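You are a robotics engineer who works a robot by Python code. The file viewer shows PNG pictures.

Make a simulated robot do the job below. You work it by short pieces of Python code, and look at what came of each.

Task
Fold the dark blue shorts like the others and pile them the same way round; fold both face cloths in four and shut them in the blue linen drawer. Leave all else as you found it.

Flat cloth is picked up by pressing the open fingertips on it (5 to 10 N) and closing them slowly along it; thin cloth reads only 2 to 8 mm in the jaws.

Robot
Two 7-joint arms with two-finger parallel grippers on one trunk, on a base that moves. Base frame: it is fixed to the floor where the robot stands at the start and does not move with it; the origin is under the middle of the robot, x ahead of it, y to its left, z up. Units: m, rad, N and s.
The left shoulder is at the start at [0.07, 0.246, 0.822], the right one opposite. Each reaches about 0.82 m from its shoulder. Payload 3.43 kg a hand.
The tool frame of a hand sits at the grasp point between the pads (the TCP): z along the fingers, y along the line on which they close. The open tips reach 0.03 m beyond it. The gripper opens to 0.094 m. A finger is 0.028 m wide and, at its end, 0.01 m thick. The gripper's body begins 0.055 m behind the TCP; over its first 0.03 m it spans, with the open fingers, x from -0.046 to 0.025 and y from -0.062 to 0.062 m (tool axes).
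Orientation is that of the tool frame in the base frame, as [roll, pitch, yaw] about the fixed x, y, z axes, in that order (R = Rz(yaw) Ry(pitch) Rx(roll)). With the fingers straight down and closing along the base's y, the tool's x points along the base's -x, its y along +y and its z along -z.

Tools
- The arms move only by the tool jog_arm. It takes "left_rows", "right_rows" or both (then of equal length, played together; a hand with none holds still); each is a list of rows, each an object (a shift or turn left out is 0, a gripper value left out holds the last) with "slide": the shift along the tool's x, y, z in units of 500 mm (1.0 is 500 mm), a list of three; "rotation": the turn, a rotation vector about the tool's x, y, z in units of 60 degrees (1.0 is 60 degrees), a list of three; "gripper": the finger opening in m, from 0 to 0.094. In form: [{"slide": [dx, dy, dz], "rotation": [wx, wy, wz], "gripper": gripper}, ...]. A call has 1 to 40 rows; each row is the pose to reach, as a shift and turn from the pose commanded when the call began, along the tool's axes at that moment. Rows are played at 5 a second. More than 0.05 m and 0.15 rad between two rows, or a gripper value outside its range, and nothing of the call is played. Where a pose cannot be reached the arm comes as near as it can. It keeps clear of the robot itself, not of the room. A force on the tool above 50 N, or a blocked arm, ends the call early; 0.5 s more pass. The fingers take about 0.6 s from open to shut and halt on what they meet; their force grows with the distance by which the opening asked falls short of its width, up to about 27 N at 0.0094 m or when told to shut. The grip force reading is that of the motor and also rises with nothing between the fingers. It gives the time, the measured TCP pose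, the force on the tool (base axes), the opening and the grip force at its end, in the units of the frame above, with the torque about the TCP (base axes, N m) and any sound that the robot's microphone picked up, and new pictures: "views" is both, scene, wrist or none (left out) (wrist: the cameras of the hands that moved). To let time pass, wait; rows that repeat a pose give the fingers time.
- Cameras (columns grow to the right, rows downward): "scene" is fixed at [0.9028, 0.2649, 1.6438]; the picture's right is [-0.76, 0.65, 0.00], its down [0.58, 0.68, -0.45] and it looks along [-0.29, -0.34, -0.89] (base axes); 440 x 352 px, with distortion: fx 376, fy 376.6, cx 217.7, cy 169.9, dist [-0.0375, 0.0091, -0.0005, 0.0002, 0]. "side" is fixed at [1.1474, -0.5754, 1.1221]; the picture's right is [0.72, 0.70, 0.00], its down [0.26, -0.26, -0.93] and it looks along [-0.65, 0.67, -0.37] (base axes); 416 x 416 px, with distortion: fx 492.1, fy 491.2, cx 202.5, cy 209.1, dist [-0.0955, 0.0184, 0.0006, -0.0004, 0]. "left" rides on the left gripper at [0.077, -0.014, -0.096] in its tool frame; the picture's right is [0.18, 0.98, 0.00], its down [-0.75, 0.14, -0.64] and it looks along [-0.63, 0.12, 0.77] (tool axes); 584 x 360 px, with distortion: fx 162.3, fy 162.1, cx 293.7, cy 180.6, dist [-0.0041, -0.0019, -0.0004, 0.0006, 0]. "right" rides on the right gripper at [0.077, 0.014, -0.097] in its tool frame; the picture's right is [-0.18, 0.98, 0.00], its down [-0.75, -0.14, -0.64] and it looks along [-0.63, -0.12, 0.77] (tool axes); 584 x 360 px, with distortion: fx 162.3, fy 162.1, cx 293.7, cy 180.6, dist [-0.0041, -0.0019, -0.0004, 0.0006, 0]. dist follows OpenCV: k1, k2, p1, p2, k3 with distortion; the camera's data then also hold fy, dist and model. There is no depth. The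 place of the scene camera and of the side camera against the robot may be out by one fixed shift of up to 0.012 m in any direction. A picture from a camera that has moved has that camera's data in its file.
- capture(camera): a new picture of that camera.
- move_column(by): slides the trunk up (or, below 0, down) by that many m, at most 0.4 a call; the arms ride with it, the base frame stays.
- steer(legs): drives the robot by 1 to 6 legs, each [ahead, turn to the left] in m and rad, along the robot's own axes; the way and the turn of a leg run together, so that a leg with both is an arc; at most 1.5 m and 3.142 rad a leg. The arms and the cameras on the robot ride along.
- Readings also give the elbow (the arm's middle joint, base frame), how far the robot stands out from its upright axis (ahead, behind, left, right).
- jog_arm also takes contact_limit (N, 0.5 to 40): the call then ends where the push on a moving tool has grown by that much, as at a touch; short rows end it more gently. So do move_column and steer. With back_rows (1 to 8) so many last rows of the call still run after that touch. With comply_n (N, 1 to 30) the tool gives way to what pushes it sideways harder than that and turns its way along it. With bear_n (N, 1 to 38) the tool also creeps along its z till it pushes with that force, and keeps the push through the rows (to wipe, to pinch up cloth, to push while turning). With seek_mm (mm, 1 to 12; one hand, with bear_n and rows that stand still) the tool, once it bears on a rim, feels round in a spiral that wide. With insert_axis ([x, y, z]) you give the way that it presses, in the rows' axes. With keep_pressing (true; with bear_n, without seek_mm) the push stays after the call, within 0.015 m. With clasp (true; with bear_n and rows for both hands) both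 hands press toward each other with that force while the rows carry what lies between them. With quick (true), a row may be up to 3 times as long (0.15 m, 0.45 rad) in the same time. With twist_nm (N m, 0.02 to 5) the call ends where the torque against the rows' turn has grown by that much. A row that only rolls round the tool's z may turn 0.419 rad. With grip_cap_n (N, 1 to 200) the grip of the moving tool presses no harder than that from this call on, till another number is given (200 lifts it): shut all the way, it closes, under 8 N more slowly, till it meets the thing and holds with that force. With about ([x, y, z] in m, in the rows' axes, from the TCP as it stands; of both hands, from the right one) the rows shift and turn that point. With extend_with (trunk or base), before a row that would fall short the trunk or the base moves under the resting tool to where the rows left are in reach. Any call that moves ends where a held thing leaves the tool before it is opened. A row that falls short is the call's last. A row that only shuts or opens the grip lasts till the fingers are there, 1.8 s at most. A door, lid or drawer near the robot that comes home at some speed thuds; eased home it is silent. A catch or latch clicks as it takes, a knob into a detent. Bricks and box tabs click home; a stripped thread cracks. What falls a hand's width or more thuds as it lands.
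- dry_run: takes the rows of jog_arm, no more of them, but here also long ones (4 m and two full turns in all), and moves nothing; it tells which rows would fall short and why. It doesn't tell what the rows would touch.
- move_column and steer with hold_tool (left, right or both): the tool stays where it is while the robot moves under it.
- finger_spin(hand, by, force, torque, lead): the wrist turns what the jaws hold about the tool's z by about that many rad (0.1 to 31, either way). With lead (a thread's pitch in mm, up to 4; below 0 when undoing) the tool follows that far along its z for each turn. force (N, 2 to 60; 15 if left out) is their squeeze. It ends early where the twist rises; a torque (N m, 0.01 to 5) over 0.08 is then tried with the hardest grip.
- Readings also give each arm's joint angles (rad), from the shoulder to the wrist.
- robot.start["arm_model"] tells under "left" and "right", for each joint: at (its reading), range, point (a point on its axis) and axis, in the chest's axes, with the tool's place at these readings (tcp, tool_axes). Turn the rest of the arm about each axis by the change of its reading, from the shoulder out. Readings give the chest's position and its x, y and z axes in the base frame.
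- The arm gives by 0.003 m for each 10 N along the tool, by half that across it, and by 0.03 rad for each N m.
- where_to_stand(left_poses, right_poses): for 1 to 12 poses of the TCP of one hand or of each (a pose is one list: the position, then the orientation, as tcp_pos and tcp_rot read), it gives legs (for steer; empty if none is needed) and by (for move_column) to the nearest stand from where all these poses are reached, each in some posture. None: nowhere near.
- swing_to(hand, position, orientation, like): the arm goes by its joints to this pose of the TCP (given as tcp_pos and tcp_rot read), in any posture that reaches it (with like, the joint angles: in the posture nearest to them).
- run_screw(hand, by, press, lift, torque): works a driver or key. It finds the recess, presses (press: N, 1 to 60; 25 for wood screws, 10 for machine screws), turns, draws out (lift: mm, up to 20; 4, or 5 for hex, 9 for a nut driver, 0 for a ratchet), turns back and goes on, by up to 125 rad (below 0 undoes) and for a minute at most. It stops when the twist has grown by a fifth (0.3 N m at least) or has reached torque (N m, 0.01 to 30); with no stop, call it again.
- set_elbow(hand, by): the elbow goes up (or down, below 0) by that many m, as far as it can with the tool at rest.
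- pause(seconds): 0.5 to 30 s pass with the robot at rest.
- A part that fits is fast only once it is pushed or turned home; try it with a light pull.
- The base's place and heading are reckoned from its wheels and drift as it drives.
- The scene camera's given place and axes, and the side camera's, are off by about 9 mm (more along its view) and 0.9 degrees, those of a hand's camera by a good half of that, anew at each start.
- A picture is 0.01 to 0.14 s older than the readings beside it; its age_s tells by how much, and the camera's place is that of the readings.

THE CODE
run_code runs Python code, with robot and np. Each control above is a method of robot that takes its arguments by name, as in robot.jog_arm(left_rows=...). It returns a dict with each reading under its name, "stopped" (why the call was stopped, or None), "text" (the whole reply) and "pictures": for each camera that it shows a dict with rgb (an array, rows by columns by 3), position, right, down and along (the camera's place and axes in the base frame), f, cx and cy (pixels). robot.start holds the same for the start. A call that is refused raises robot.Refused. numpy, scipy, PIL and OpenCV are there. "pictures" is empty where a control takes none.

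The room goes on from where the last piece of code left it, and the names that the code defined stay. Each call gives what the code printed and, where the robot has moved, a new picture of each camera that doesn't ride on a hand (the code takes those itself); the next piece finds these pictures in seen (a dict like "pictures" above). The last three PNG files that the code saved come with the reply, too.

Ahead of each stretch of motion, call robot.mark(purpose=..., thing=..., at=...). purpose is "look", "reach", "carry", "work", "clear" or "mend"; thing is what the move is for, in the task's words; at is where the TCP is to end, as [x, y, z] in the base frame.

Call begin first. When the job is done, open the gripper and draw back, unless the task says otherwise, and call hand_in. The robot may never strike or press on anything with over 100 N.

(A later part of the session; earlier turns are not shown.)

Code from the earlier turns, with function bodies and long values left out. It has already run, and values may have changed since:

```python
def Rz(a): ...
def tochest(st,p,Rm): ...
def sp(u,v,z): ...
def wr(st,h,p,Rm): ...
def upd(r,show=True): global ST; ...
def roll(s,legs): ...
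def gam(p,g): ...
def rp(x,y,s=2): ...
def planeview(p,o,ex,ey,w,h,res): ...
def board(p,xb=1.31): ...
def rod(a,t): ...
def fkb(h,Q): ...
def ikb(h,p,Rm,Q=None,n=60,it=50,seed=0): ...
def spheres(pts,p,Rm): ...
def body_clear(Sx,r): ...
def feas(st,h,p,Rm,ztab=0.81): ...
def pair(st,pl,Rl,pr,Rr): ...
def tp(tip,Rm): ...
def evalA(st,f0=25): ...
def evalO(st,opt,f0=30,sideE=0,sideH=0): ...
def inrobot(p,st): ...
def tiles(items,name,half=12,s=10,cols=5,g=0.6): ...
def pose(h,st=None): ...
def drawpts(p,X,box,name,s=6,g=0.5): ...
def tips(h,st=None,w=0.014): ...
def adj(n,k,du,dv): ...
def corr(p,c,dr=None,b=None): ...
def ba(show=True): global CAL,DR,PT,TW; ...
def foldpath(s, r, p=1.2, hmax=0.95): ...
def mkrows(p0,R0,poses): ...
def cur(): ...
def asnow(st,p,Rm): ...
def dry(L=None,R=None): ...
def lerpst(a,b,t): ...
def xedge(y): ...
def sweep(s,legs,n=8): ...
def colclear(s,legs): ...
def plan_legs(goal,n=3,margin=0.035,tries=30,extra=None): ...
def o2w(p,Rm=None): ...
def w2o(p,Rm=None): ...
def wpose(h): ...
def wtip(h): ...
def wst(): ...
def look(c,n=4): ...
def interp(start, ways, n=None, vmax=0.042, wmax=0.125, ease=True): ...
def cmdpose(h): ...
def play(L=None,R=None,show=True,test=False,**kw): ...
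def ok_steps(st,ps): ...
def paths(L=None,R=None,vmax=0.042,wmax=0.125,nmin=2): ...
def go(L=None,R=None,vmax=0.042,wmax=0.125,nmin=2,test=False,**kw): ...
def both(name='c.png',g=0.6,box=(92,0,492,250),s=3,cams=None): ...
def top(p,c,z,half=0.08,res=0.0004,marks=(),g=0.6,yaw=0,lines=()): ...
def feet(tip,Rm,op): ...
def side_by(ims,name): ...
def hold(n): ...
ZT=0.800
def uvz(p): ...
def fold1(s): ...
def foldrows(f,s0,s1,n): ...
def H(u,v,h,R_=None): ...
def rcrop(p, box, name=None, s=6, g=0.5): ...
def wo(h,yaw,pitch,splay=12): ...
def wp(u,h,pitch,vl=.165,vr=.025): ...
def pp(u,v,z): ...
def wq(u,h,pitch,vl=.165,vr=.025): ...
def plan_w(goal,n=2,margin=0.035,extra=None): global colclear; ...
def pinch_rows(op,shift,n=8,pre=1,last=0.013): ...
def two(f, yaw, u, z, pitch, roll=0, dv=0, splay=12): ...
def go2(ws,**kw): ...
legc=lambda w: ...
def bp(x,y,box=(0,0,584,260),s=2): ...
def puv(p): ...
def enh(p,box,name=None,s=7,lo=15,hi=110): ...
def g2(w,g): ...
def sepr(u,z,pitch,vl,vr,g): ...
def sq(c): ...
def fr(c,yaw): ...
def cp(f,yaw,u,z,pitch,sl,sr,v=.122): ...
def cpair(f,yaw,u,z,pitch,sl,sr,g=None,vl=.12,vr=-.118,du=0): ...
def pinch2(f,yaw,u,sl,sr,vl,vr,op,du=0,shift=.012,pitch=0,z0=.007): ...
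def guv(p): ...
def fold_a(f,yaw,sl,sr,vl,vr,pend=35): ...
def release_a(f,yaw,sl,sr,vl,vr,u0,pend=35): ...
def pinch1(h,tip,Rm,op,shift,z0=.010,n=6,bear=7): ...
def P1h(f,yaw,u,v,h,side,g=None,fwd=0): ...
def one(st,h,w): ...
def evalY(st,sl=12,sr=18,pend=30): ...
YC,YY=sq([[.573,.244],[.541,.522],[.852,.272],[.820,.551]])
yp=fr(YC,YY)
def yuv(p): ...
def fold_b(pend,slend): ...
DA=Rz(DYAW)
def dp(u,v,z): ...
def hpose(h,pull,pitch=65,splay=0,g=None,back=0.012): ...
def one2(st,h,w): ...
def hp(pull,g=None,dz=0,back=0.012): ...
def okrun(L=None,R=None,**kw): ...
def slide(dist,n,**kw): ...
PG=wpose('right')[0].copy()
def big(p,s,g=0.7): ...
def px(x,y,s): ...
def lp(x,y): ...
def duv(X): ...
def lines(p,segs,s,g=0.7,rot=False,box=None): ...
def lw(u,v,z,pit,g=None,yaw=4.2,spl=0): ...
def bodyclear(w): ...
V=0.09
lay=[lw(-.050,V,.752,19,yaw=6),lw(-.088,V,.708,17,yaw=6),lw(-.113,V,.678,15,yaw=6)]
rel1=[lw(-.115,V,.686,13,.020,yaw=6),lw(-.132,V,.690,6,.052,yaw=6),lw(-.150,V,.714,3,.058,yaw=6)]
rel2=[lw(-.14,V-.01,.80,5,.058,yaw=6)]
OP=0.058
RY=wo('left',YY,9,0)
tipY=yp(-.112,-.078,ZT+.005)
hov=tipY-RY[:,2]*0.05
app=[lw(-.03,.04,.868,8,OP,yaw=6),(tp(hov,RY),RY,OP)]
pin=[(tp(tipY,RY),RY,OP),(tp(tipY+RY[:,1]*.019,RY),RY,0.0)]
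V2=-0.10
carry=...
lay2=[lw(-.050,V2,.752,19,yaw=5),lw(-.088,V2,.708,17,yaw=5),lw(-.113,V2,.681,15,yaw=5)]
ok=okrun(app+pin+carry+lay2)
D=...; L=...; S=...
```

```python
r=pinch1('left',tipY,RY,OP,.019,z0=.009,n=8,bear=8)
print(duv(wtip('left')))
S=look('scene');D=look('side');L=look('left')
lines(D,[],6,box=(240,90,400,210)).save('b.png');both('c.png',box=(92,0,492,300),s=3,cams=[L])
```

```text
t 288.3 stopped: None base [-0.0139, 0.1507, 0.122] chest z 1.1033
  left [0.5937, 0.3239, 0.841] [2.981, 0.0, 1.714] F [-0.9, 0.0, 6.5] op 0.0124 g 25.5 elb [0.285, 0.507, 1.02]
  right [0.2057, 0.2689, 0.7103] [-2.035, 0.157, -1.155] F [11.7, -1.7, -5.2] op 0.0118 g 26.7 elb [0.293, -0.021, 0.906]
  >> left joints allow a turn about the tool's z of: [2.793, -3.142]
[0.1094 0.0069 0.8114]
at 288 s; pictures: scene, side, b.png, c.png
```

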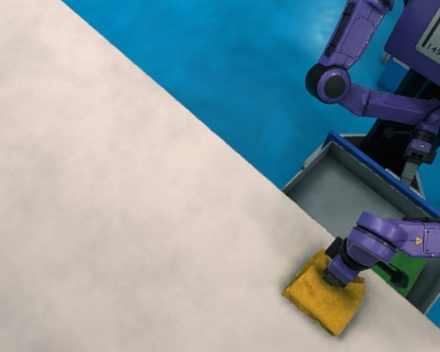

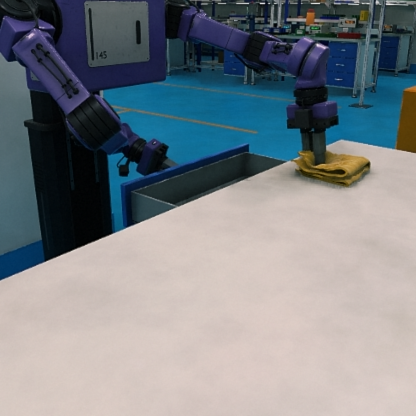

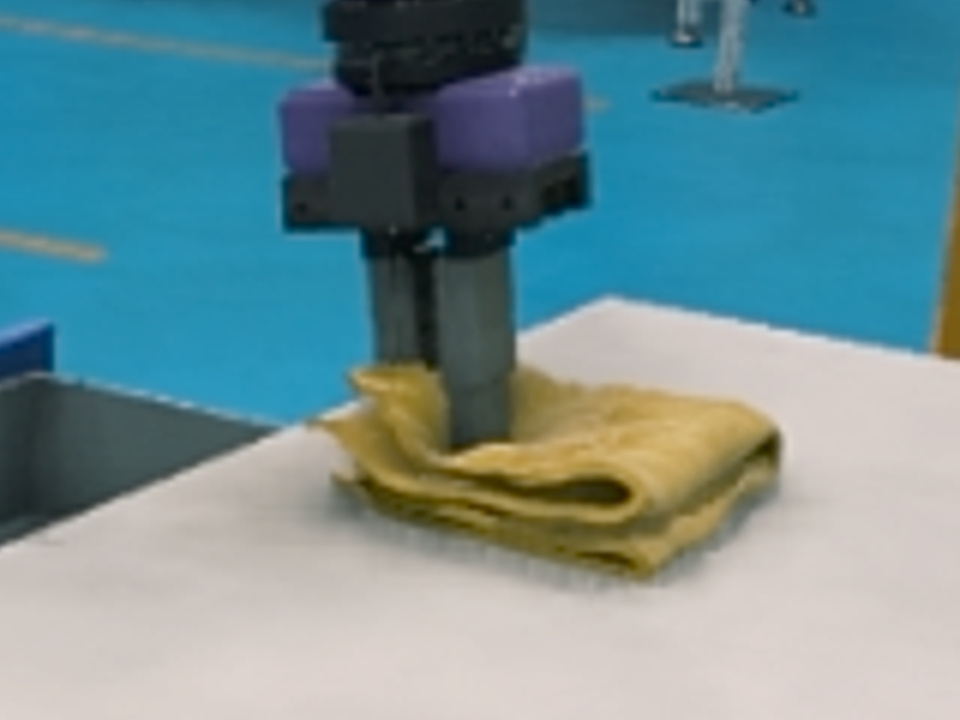

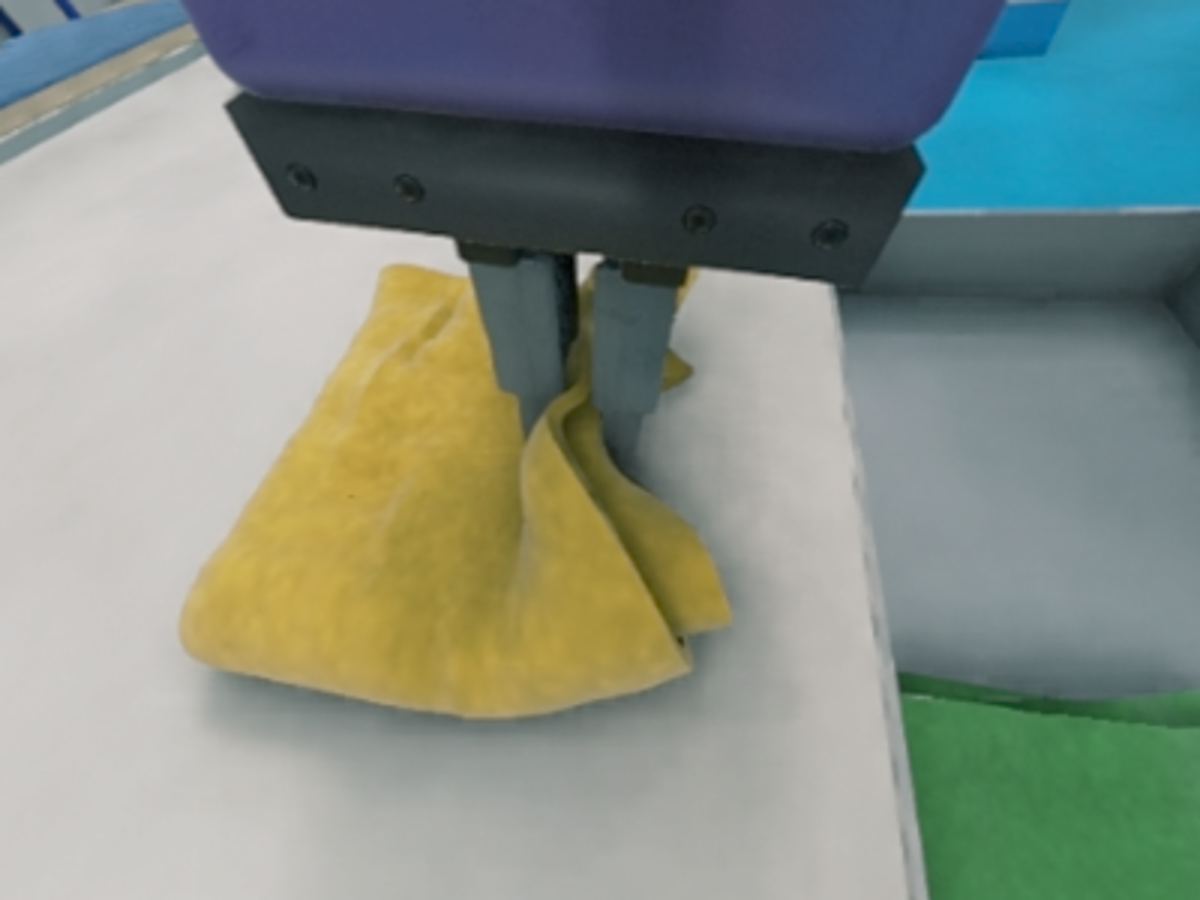

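```python
c1=[lw(.125,.006,.858,9,yaw=6)]
if okrun(c1):
    robot.mark(purpose='carry',thing='yellow face cloth',at=[float(x) for x in np.ravel(w2o(lay2[-1][0]))[:3]])
    go(c1,vmax=0.014)
    S=look('scene');D=look('side');L=look('left');R=look('right')
    lines(D,[],7,box=(250,90,400,210)).save('b.png');both('c.png',box=(92,0,492,300),s=3,cams=[L]);rcrop(R,(700,100,1168,560),'a.png',s=5)
```

```text
2 rows
every row is in reach
t 289.7 stopped: None base [-0.0139, 0.1507, 0.122] chest z 1.1044
  left [0.6099, 0.3252, 0.8832] [2.988, 0.0, 1.714] F [0.2, -0.4, -0.4] op 0.012 g 24.3 elb [0.295, 0.496, 1.042]
  right [0.2057, 0.2689, 0.7103] [-2.035, 0.157, -1.155] F [10.7, -1.7, -4.8] op 0.0118 g 27.3 elb [0.292, -0.021, 0.907]
  >> left joints allow a turn about the tool's z of: [2.793, -3.142]
at 290 s; pictures: scene, side, b.png, c.png, a.png
```

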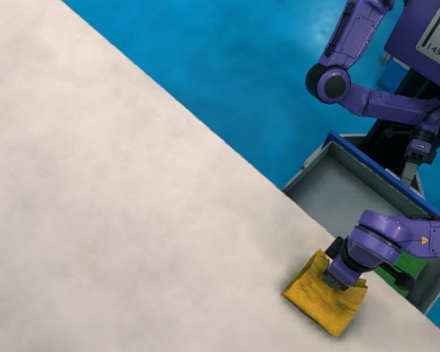

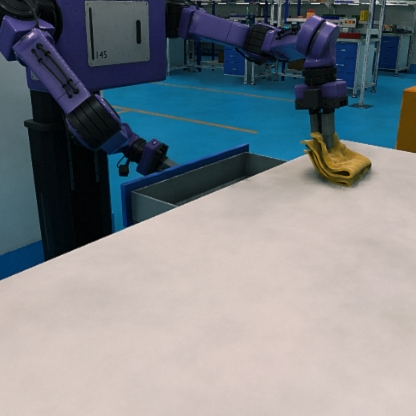

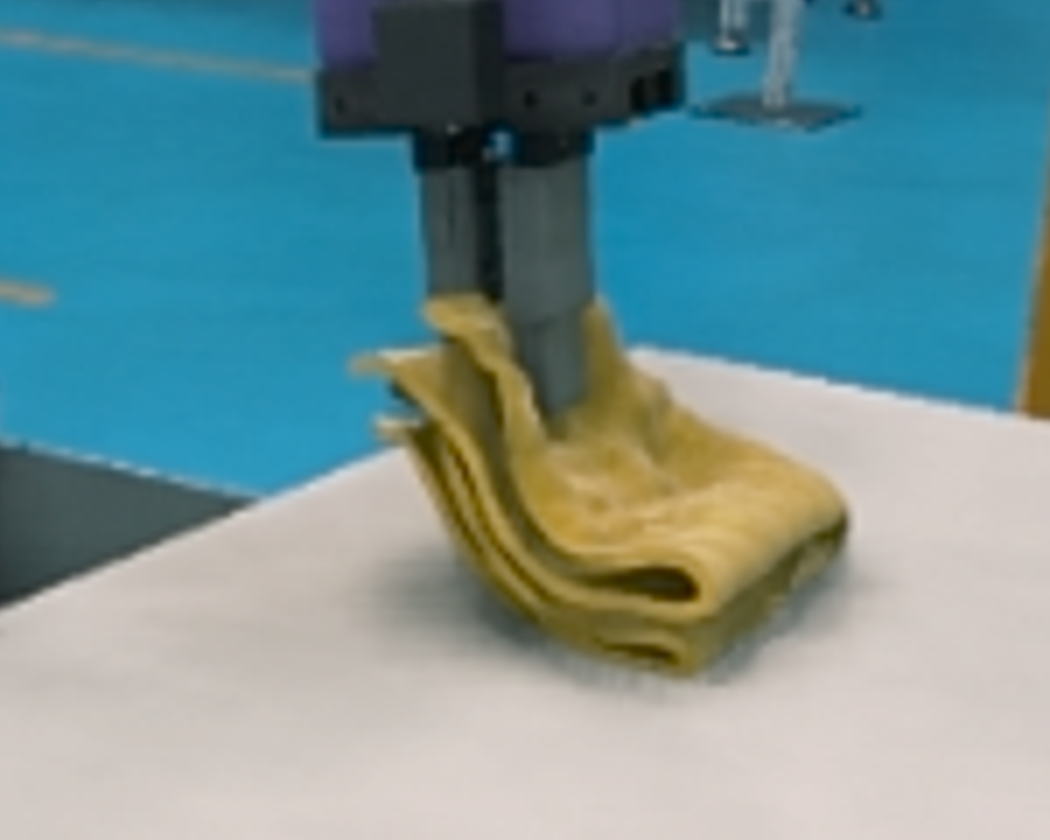

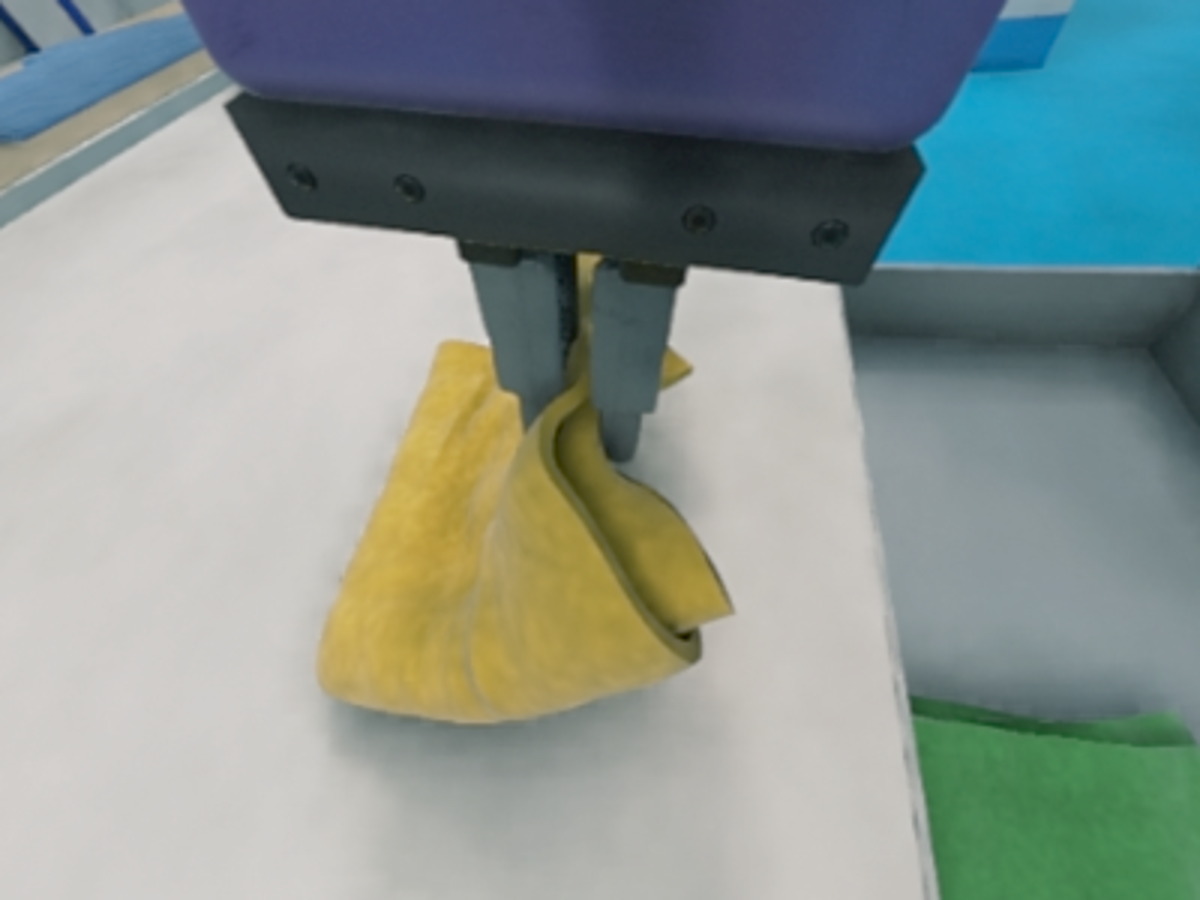

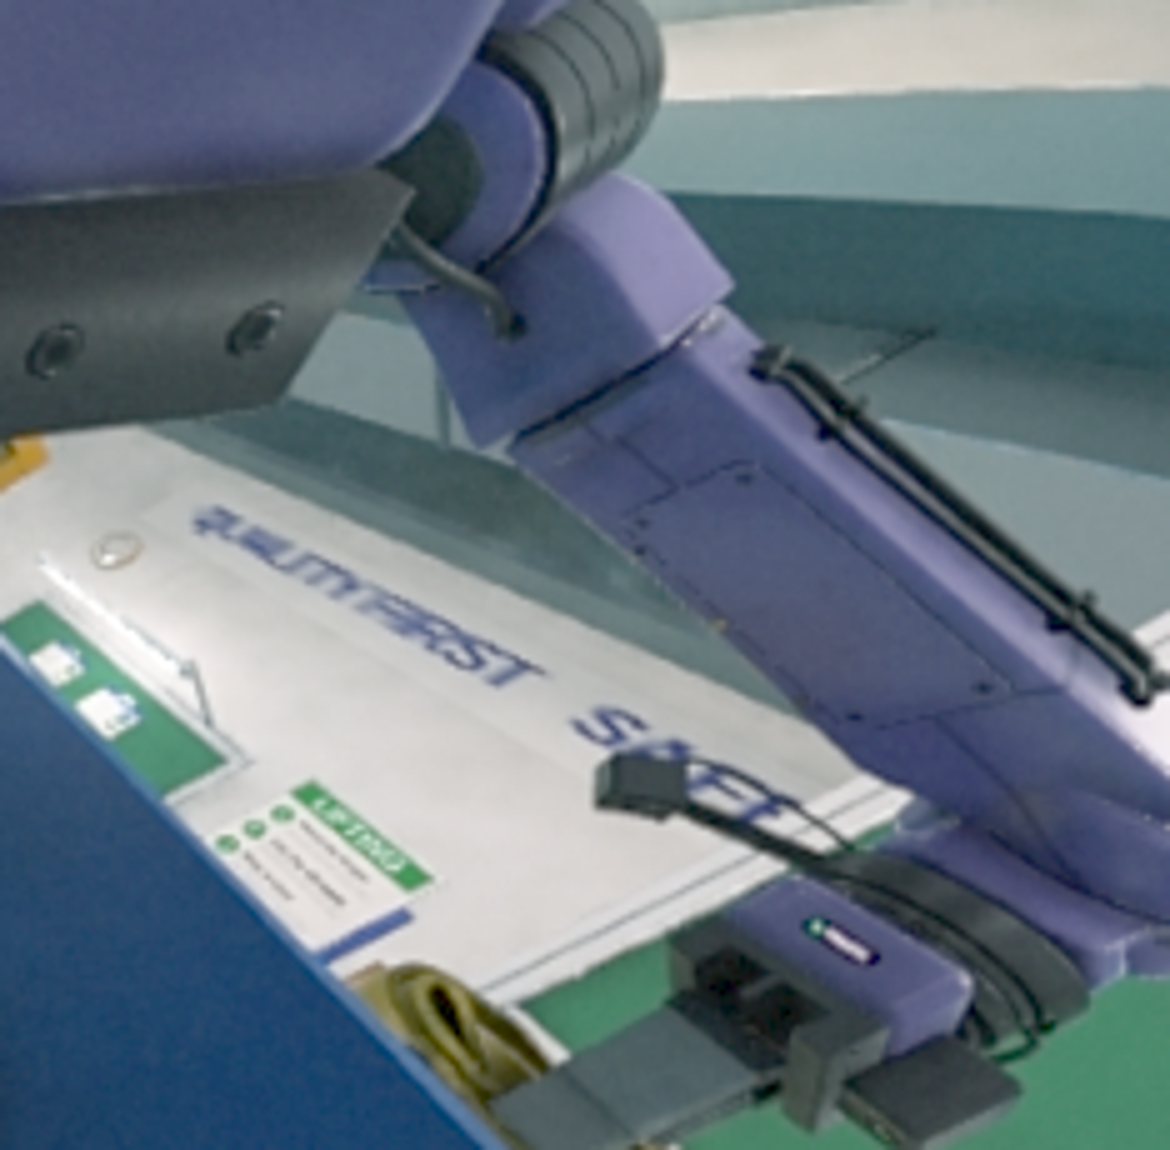

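```python
carry=[lw(.138,.003,.905,9,yaw=6),lw(.11,-.015,.94,9,yaw=6),lw(-.02,V2+.01,.935,11,yaw=5),lw(-.048,V2,.885,13,yaw=5),lw(-.038,V2,.788,18,yaw=5)]
if okrun(carry+lay2):
    go(carry,vmax=0.028)
    print(duv(wtip('left')))
    S=look('scene');D=look('side');L=look('left')
    lines(S,[],5,box=(260,110,440,330)).save('a.png');lines(D,[],5,box=(110,60,340,240)).save('b.png');both('c.png',box=(92,0,492,300),s=3,cams=[L])
```

```text
17 rows
every row is in reach
t 293.7 stopped: None base [-0.0139, 0.1507, 0.122] chest z 1.1027
  left [0.4544, 0.2016, 0.8167] [2.827, 0.0, 1.693] F [-0.6, 0.4, 0.0] op 0.012 g 23.9 elb [0.278, 0.51, 1.003]
  right [0.2055, 0.2689, 0.7104] [-2.037, 0.157, -1.154] F [10.1, -2.1, -4.2] op 0.0118 g 27.1 elb [0.293, -0.021, 0.906]
  >> left joints allow a turn about the tool's z of: [3.316, -2.618]
[-0.0379 -0.0996  0.7882]
at 295 s; pictures: scene, side, a.png, b.png, c.png
```

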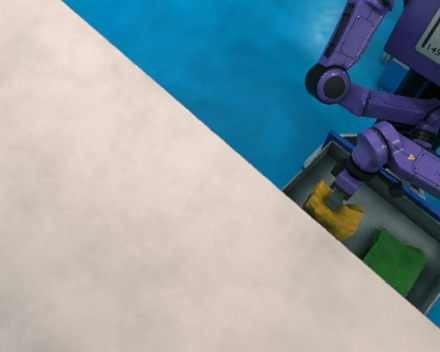

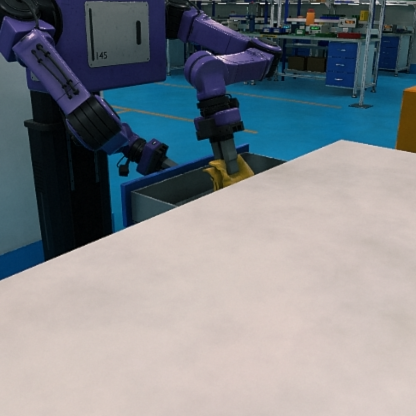

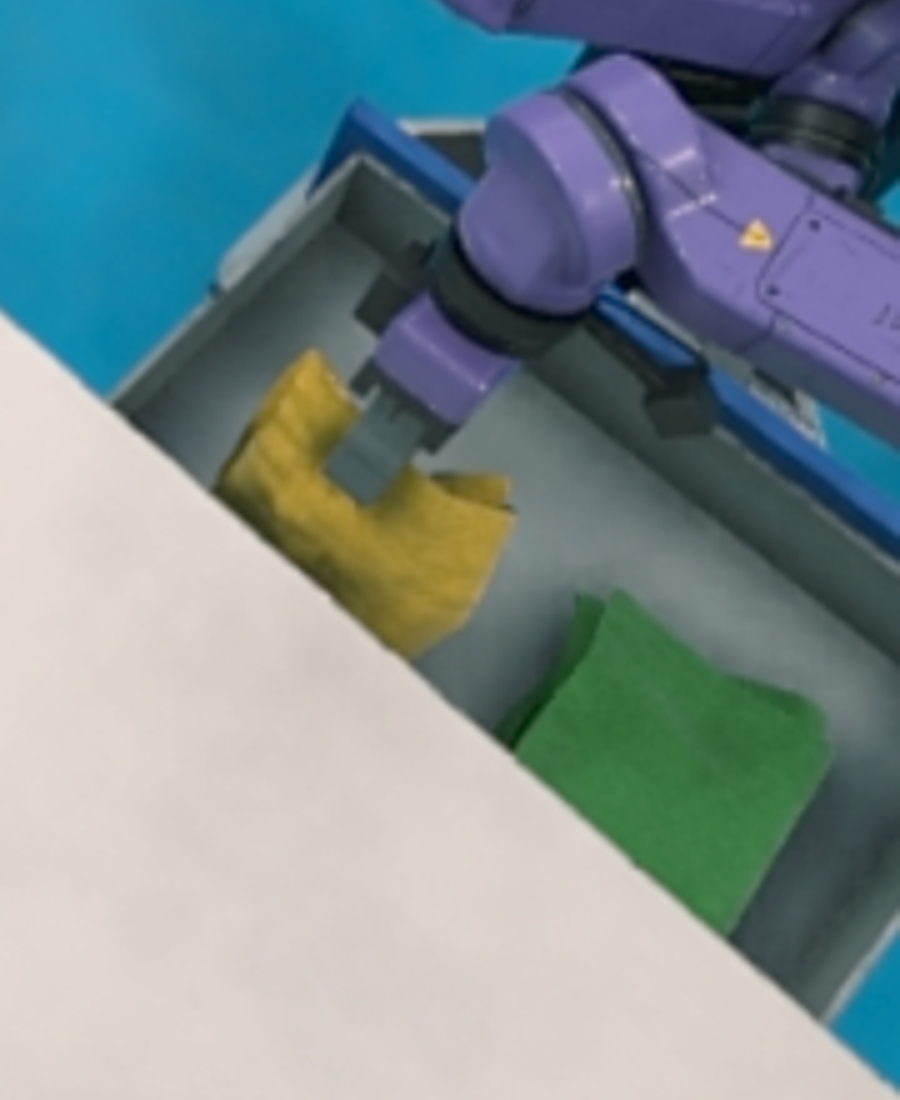

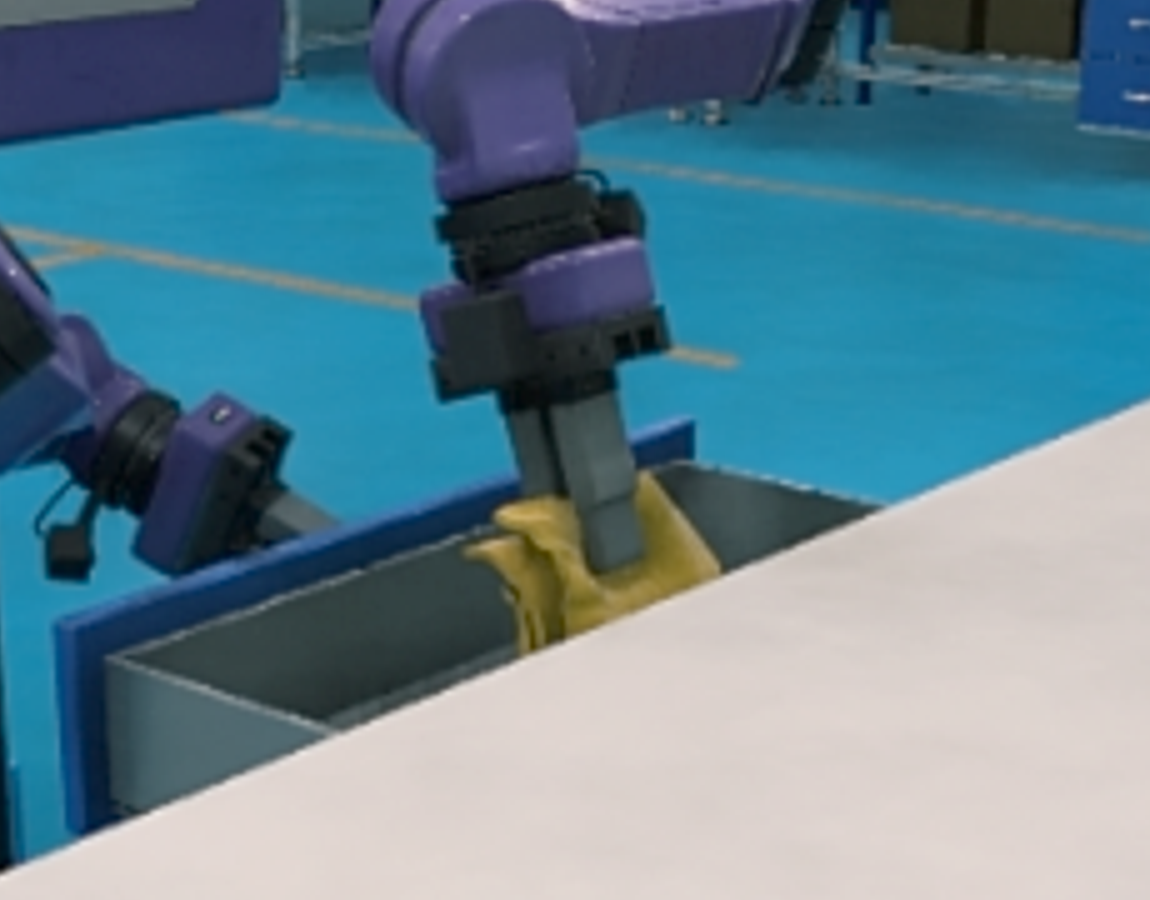

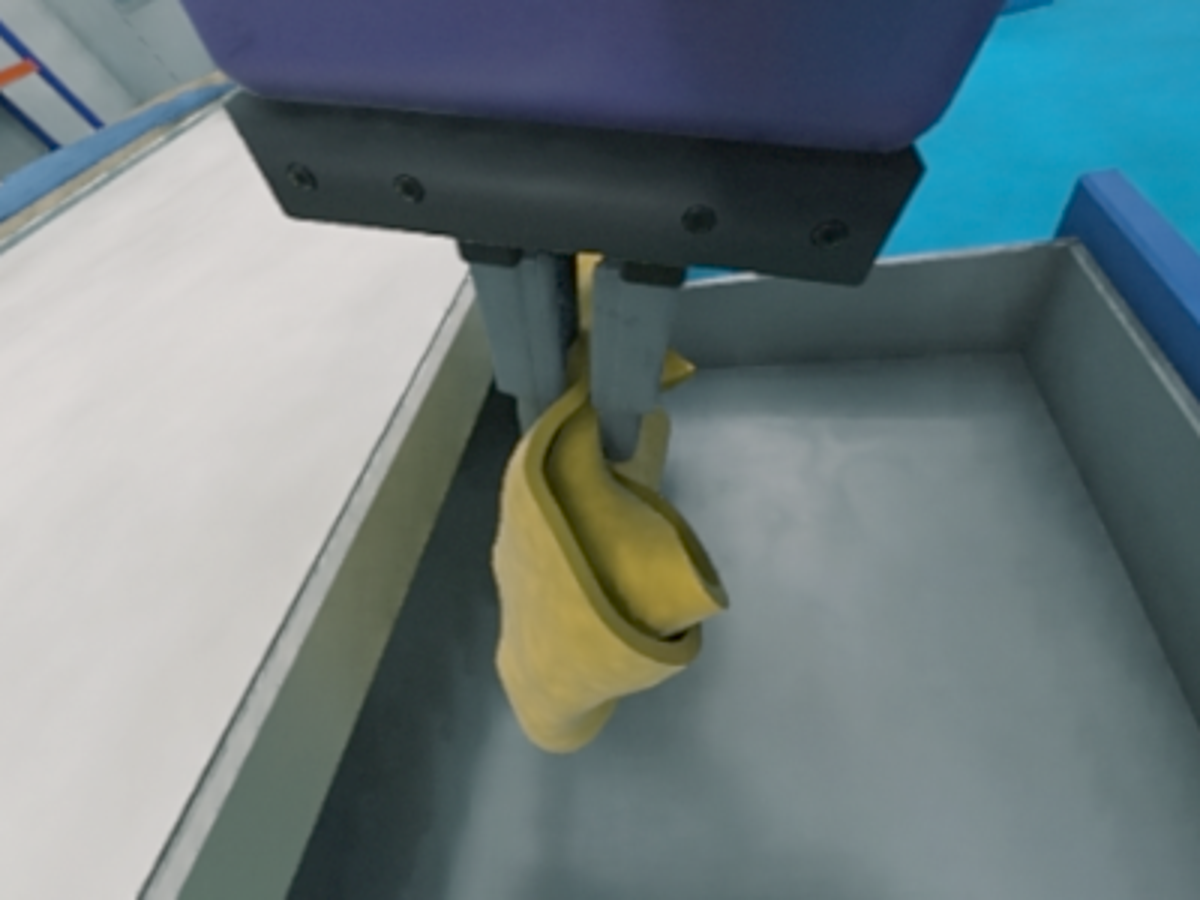

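```python
lay2=[lw(-.050,V2,.753,19,yaw=5),lw(-.088,V2,.709,17,yaw=5),lw(-.113,V2,.681,15,yaw=5)]
if okrun(lay2):
    go(lay2,vmax=0.014,contact_limit=8)
    print(duv(wtip('left')))
    S=look('scene');D=look('side');L=look('left')
    lines(S,[],5,box=(260,110,440,330)).save('a.png');both('c.png',box=(92,0,492,300),s=3,cams=[L])
```

```text
4 rows
every row is in reach
t 300.9 stopped: None base [-0.0139, 0.1507, 0.122] chest z 1.1037
  left [0.3808, 0.1939, 0.7108] [2.874, -0.003, 1.688] F [1.1, -0.1, 2.6] op 0.0114 g 22.3 elb [0.25, 0.509, 0.95]
  right [0.2054, 0.2689, 0.7104] [-2.037, 0.157, -1.154] F [10.3, -1.7, -4.4] op 0.0118 g 27.2 elb [0.293, -0.021, 0.907]
  >> left joints allow a turn about the tool's z of: [3.665, -3.142]
[-0.1133 -0.0992  0.6819]
at 301 s; pictures: scene, side, a.png, c.png
```

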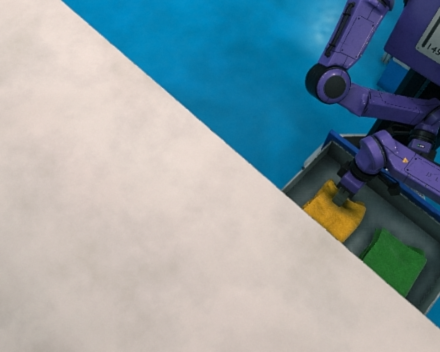

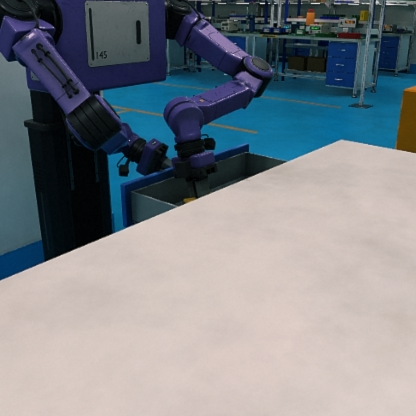

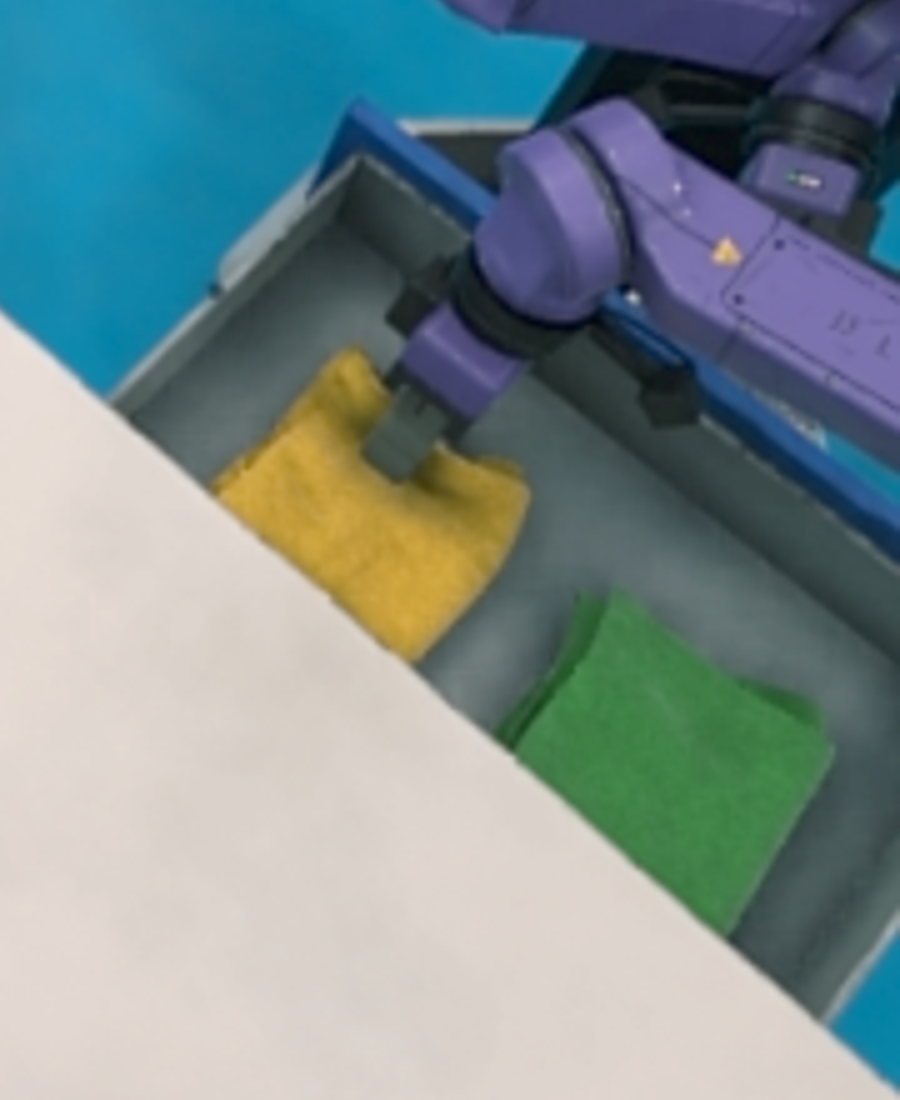

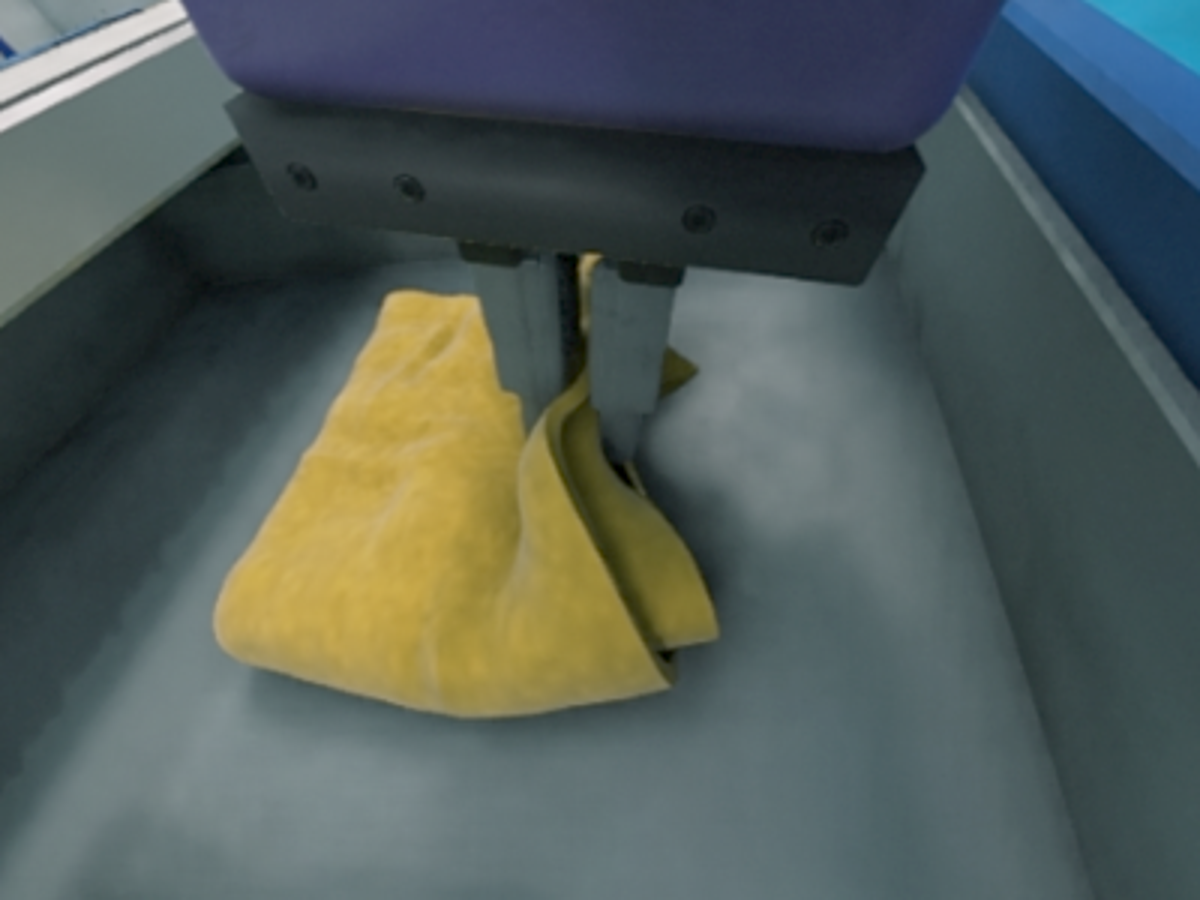

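```python
rel1=[lw(-.115,V2,.686,13,.020,yaw=5),lw(-.132,V2,.690,6,.052,yaw=5),lw(-.150,V2,.714,3,.058,yaw=5)]
b=[lw(-.150+.03*t*t,V2+.02*t*t,.714+.10*t,3+2*t,.058,yaw=5) for t in(0.13,0.37,0.67,0.9,1)]
a,_=paths(rel1,None,0.008,0.05,2)
if 'every row is in reach' in play(a+b,test=True)['text']:
    robot.mark(purpose='clear',thing='yellow face cloth',at=[float(x) for x in np.ravel(w2o(b[-1][0]))[:3]])
    play(a+b)
    S=look('scene');D=look('side');L=look('left')
    lines(S,[],5,box=(260,110,440,330)).save('a.png');top(L,dp(-.07,-.09,0),.682,half=.14,res=.0004,yaw=4.2).save('b.png');both('c.png',box=(92,0,492,360),s=3,cams=[L])
```

```text
every row is in reach
t 304.4 stopped: None base [-0.0139, 0.1507, 0.122] chest z 1.1037
  left [0.3771, 0.2136, 0.8443] [3.047, 0.0, 1.688] F [-0.5, 0.4, -0.2] op 0.0564 g 0.0 elb [0.272, 0.536, 1.019]
  right [0.2053, 0.2689, 0.7105] [-2.037, 0.157, -1.154] F [10.4, -2.5, -4.6] op 0.0118 g 27.2 elb [0.293, -0.021, 0.906]
  >> left joints allow a turn about the tool's z of: [3.84, -2.443]
at 304 s; pictures: scene, side, a.png, b.png, c.png
```

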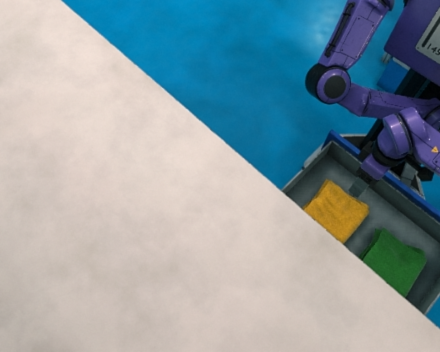

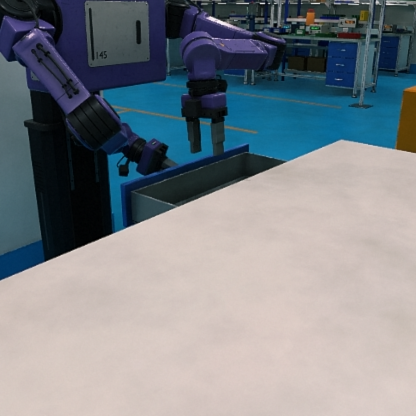

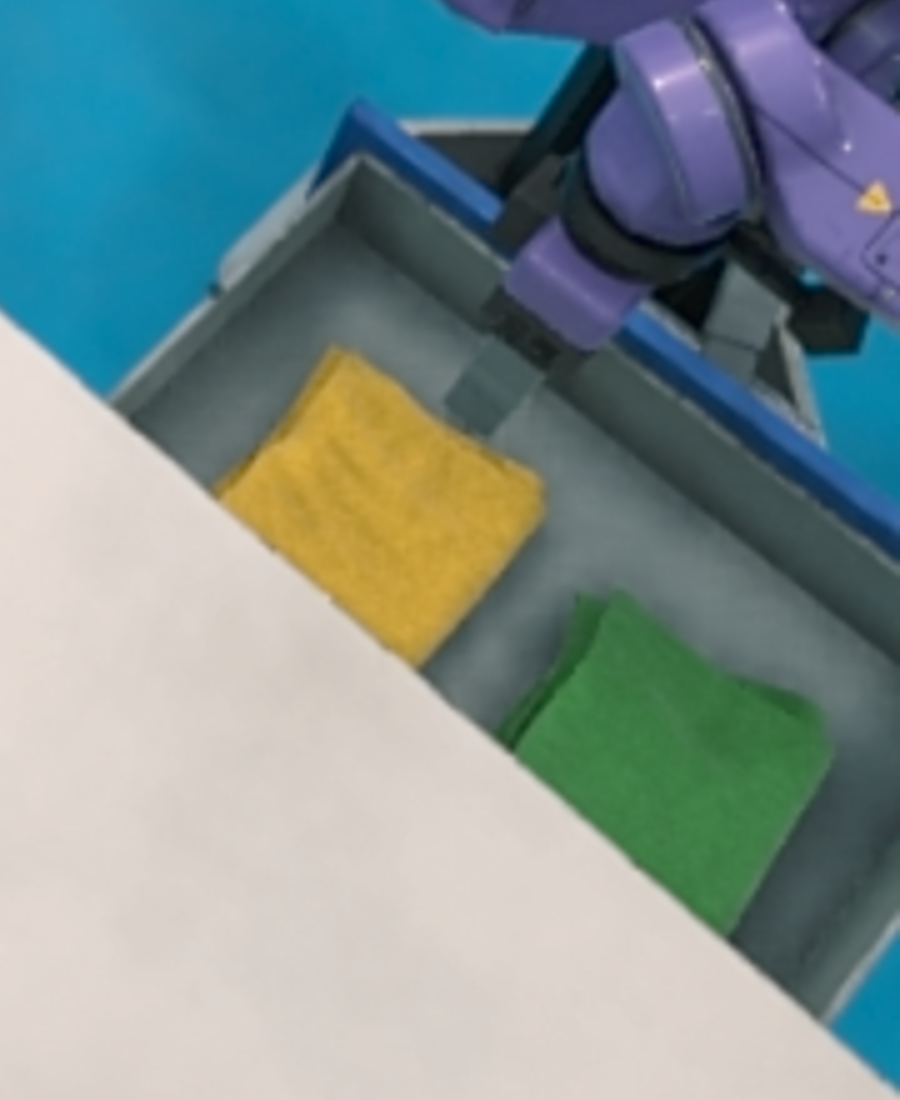

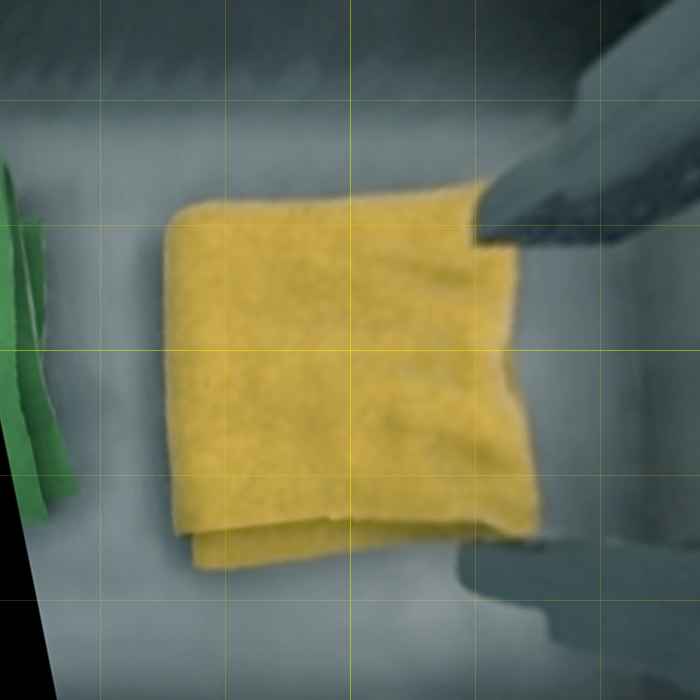

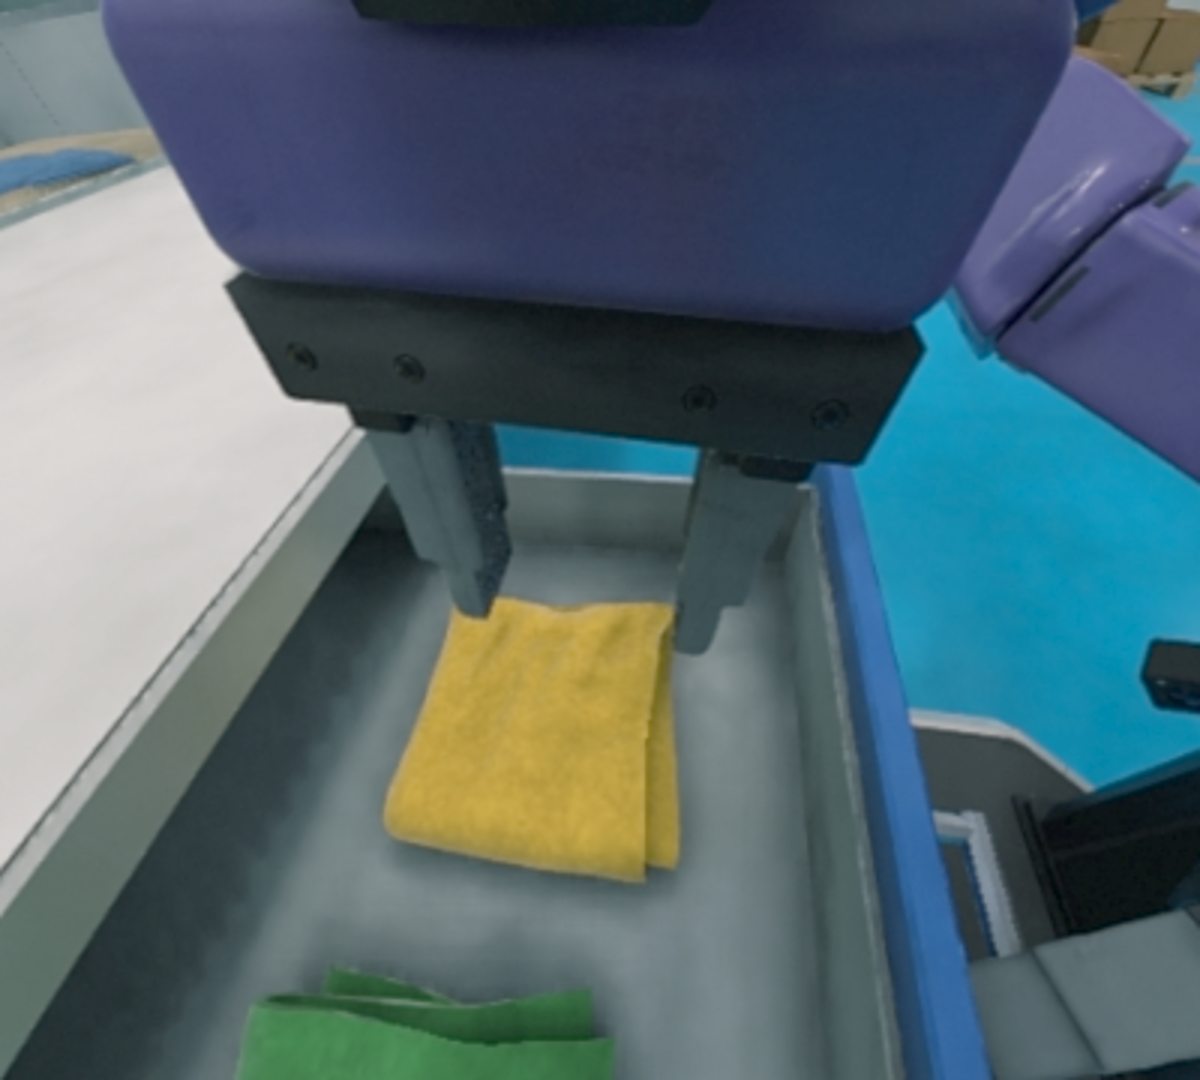

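```python
away=[lw(-.11,-.03,.89,6,OP,yaw=5),lw(-.13,.17,.99,12,OP,yaw=5)]
if okrun(away):
    robot.mark(purpose='clear',thing='yellow face cloth',at=[float(x) for x in np.ravel(w2o(away[-1][0]))[:3]])
    go(away,vmax=0.04)
    pl=((PG-wpose('right')[0])@DA)[0];print('pull',pl)
    robot.mark(purpose='work',thing='blue linen drawer',at=[float(x) for x in np.ravel(w2o(PG))[:3]])
    r=slide(pl-0.016,20,comply_n=8)
    print('pull',(PG-wpose('right')[0])@DA)
    S=look('scene');D=look('side');L=look('left');R=look('right')
    both('c.png',box=(0,0,584,360),s=2)
```

```text
10 rows
every row is in reach
t 306.9 stopped: None base [-0.0139, 0.1507, 0.122] chest z 1.1037
  left [0.3366, 0.4611, 1.019] [2.932, 0.004, 1.688] F [0.1, 0.0, -0.2] op 0.0564 g 0.0 elb [0.077, 0.6921, 1.109]
  right [0.2052, 0.2689, 0.7105] [-2.037, 0.159, -1.152] F [9.5, -2.6, -3.7] op 0.0118 g 27.0 elb [0.293, -0.021, 0.907]
  >> left joints allow a turn about the tool's z of: [3.316, -2.793]
pull 0.27496022308875856
every row is in reach
t 311.3 stopped: None base [-0.0139, 0.1507, 0.122] chest z 1.1037
  left [0.3356, 0.4606, 1.0192] [2.932, 0.004, 1.688] F [-0.2, -0.1, -0.2] op 0.0564 g 0.0 elb [0.078, 0.692, 1.109]
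  right [0.4546, 0.298, 0.7107] [-2.047, 0.168, -1.14] F [-5.0, -0.3, -5.0] op 0.0118 g 26.9 elb [0.362, -0.01, 1.04]
  >> right joints allow a turn about the tool's z of: [1.92, -4.538]
pull [ 0.02387481  0.00030606 -0.0005    ]
at 311 s; pictures: scene, side, c.png
```

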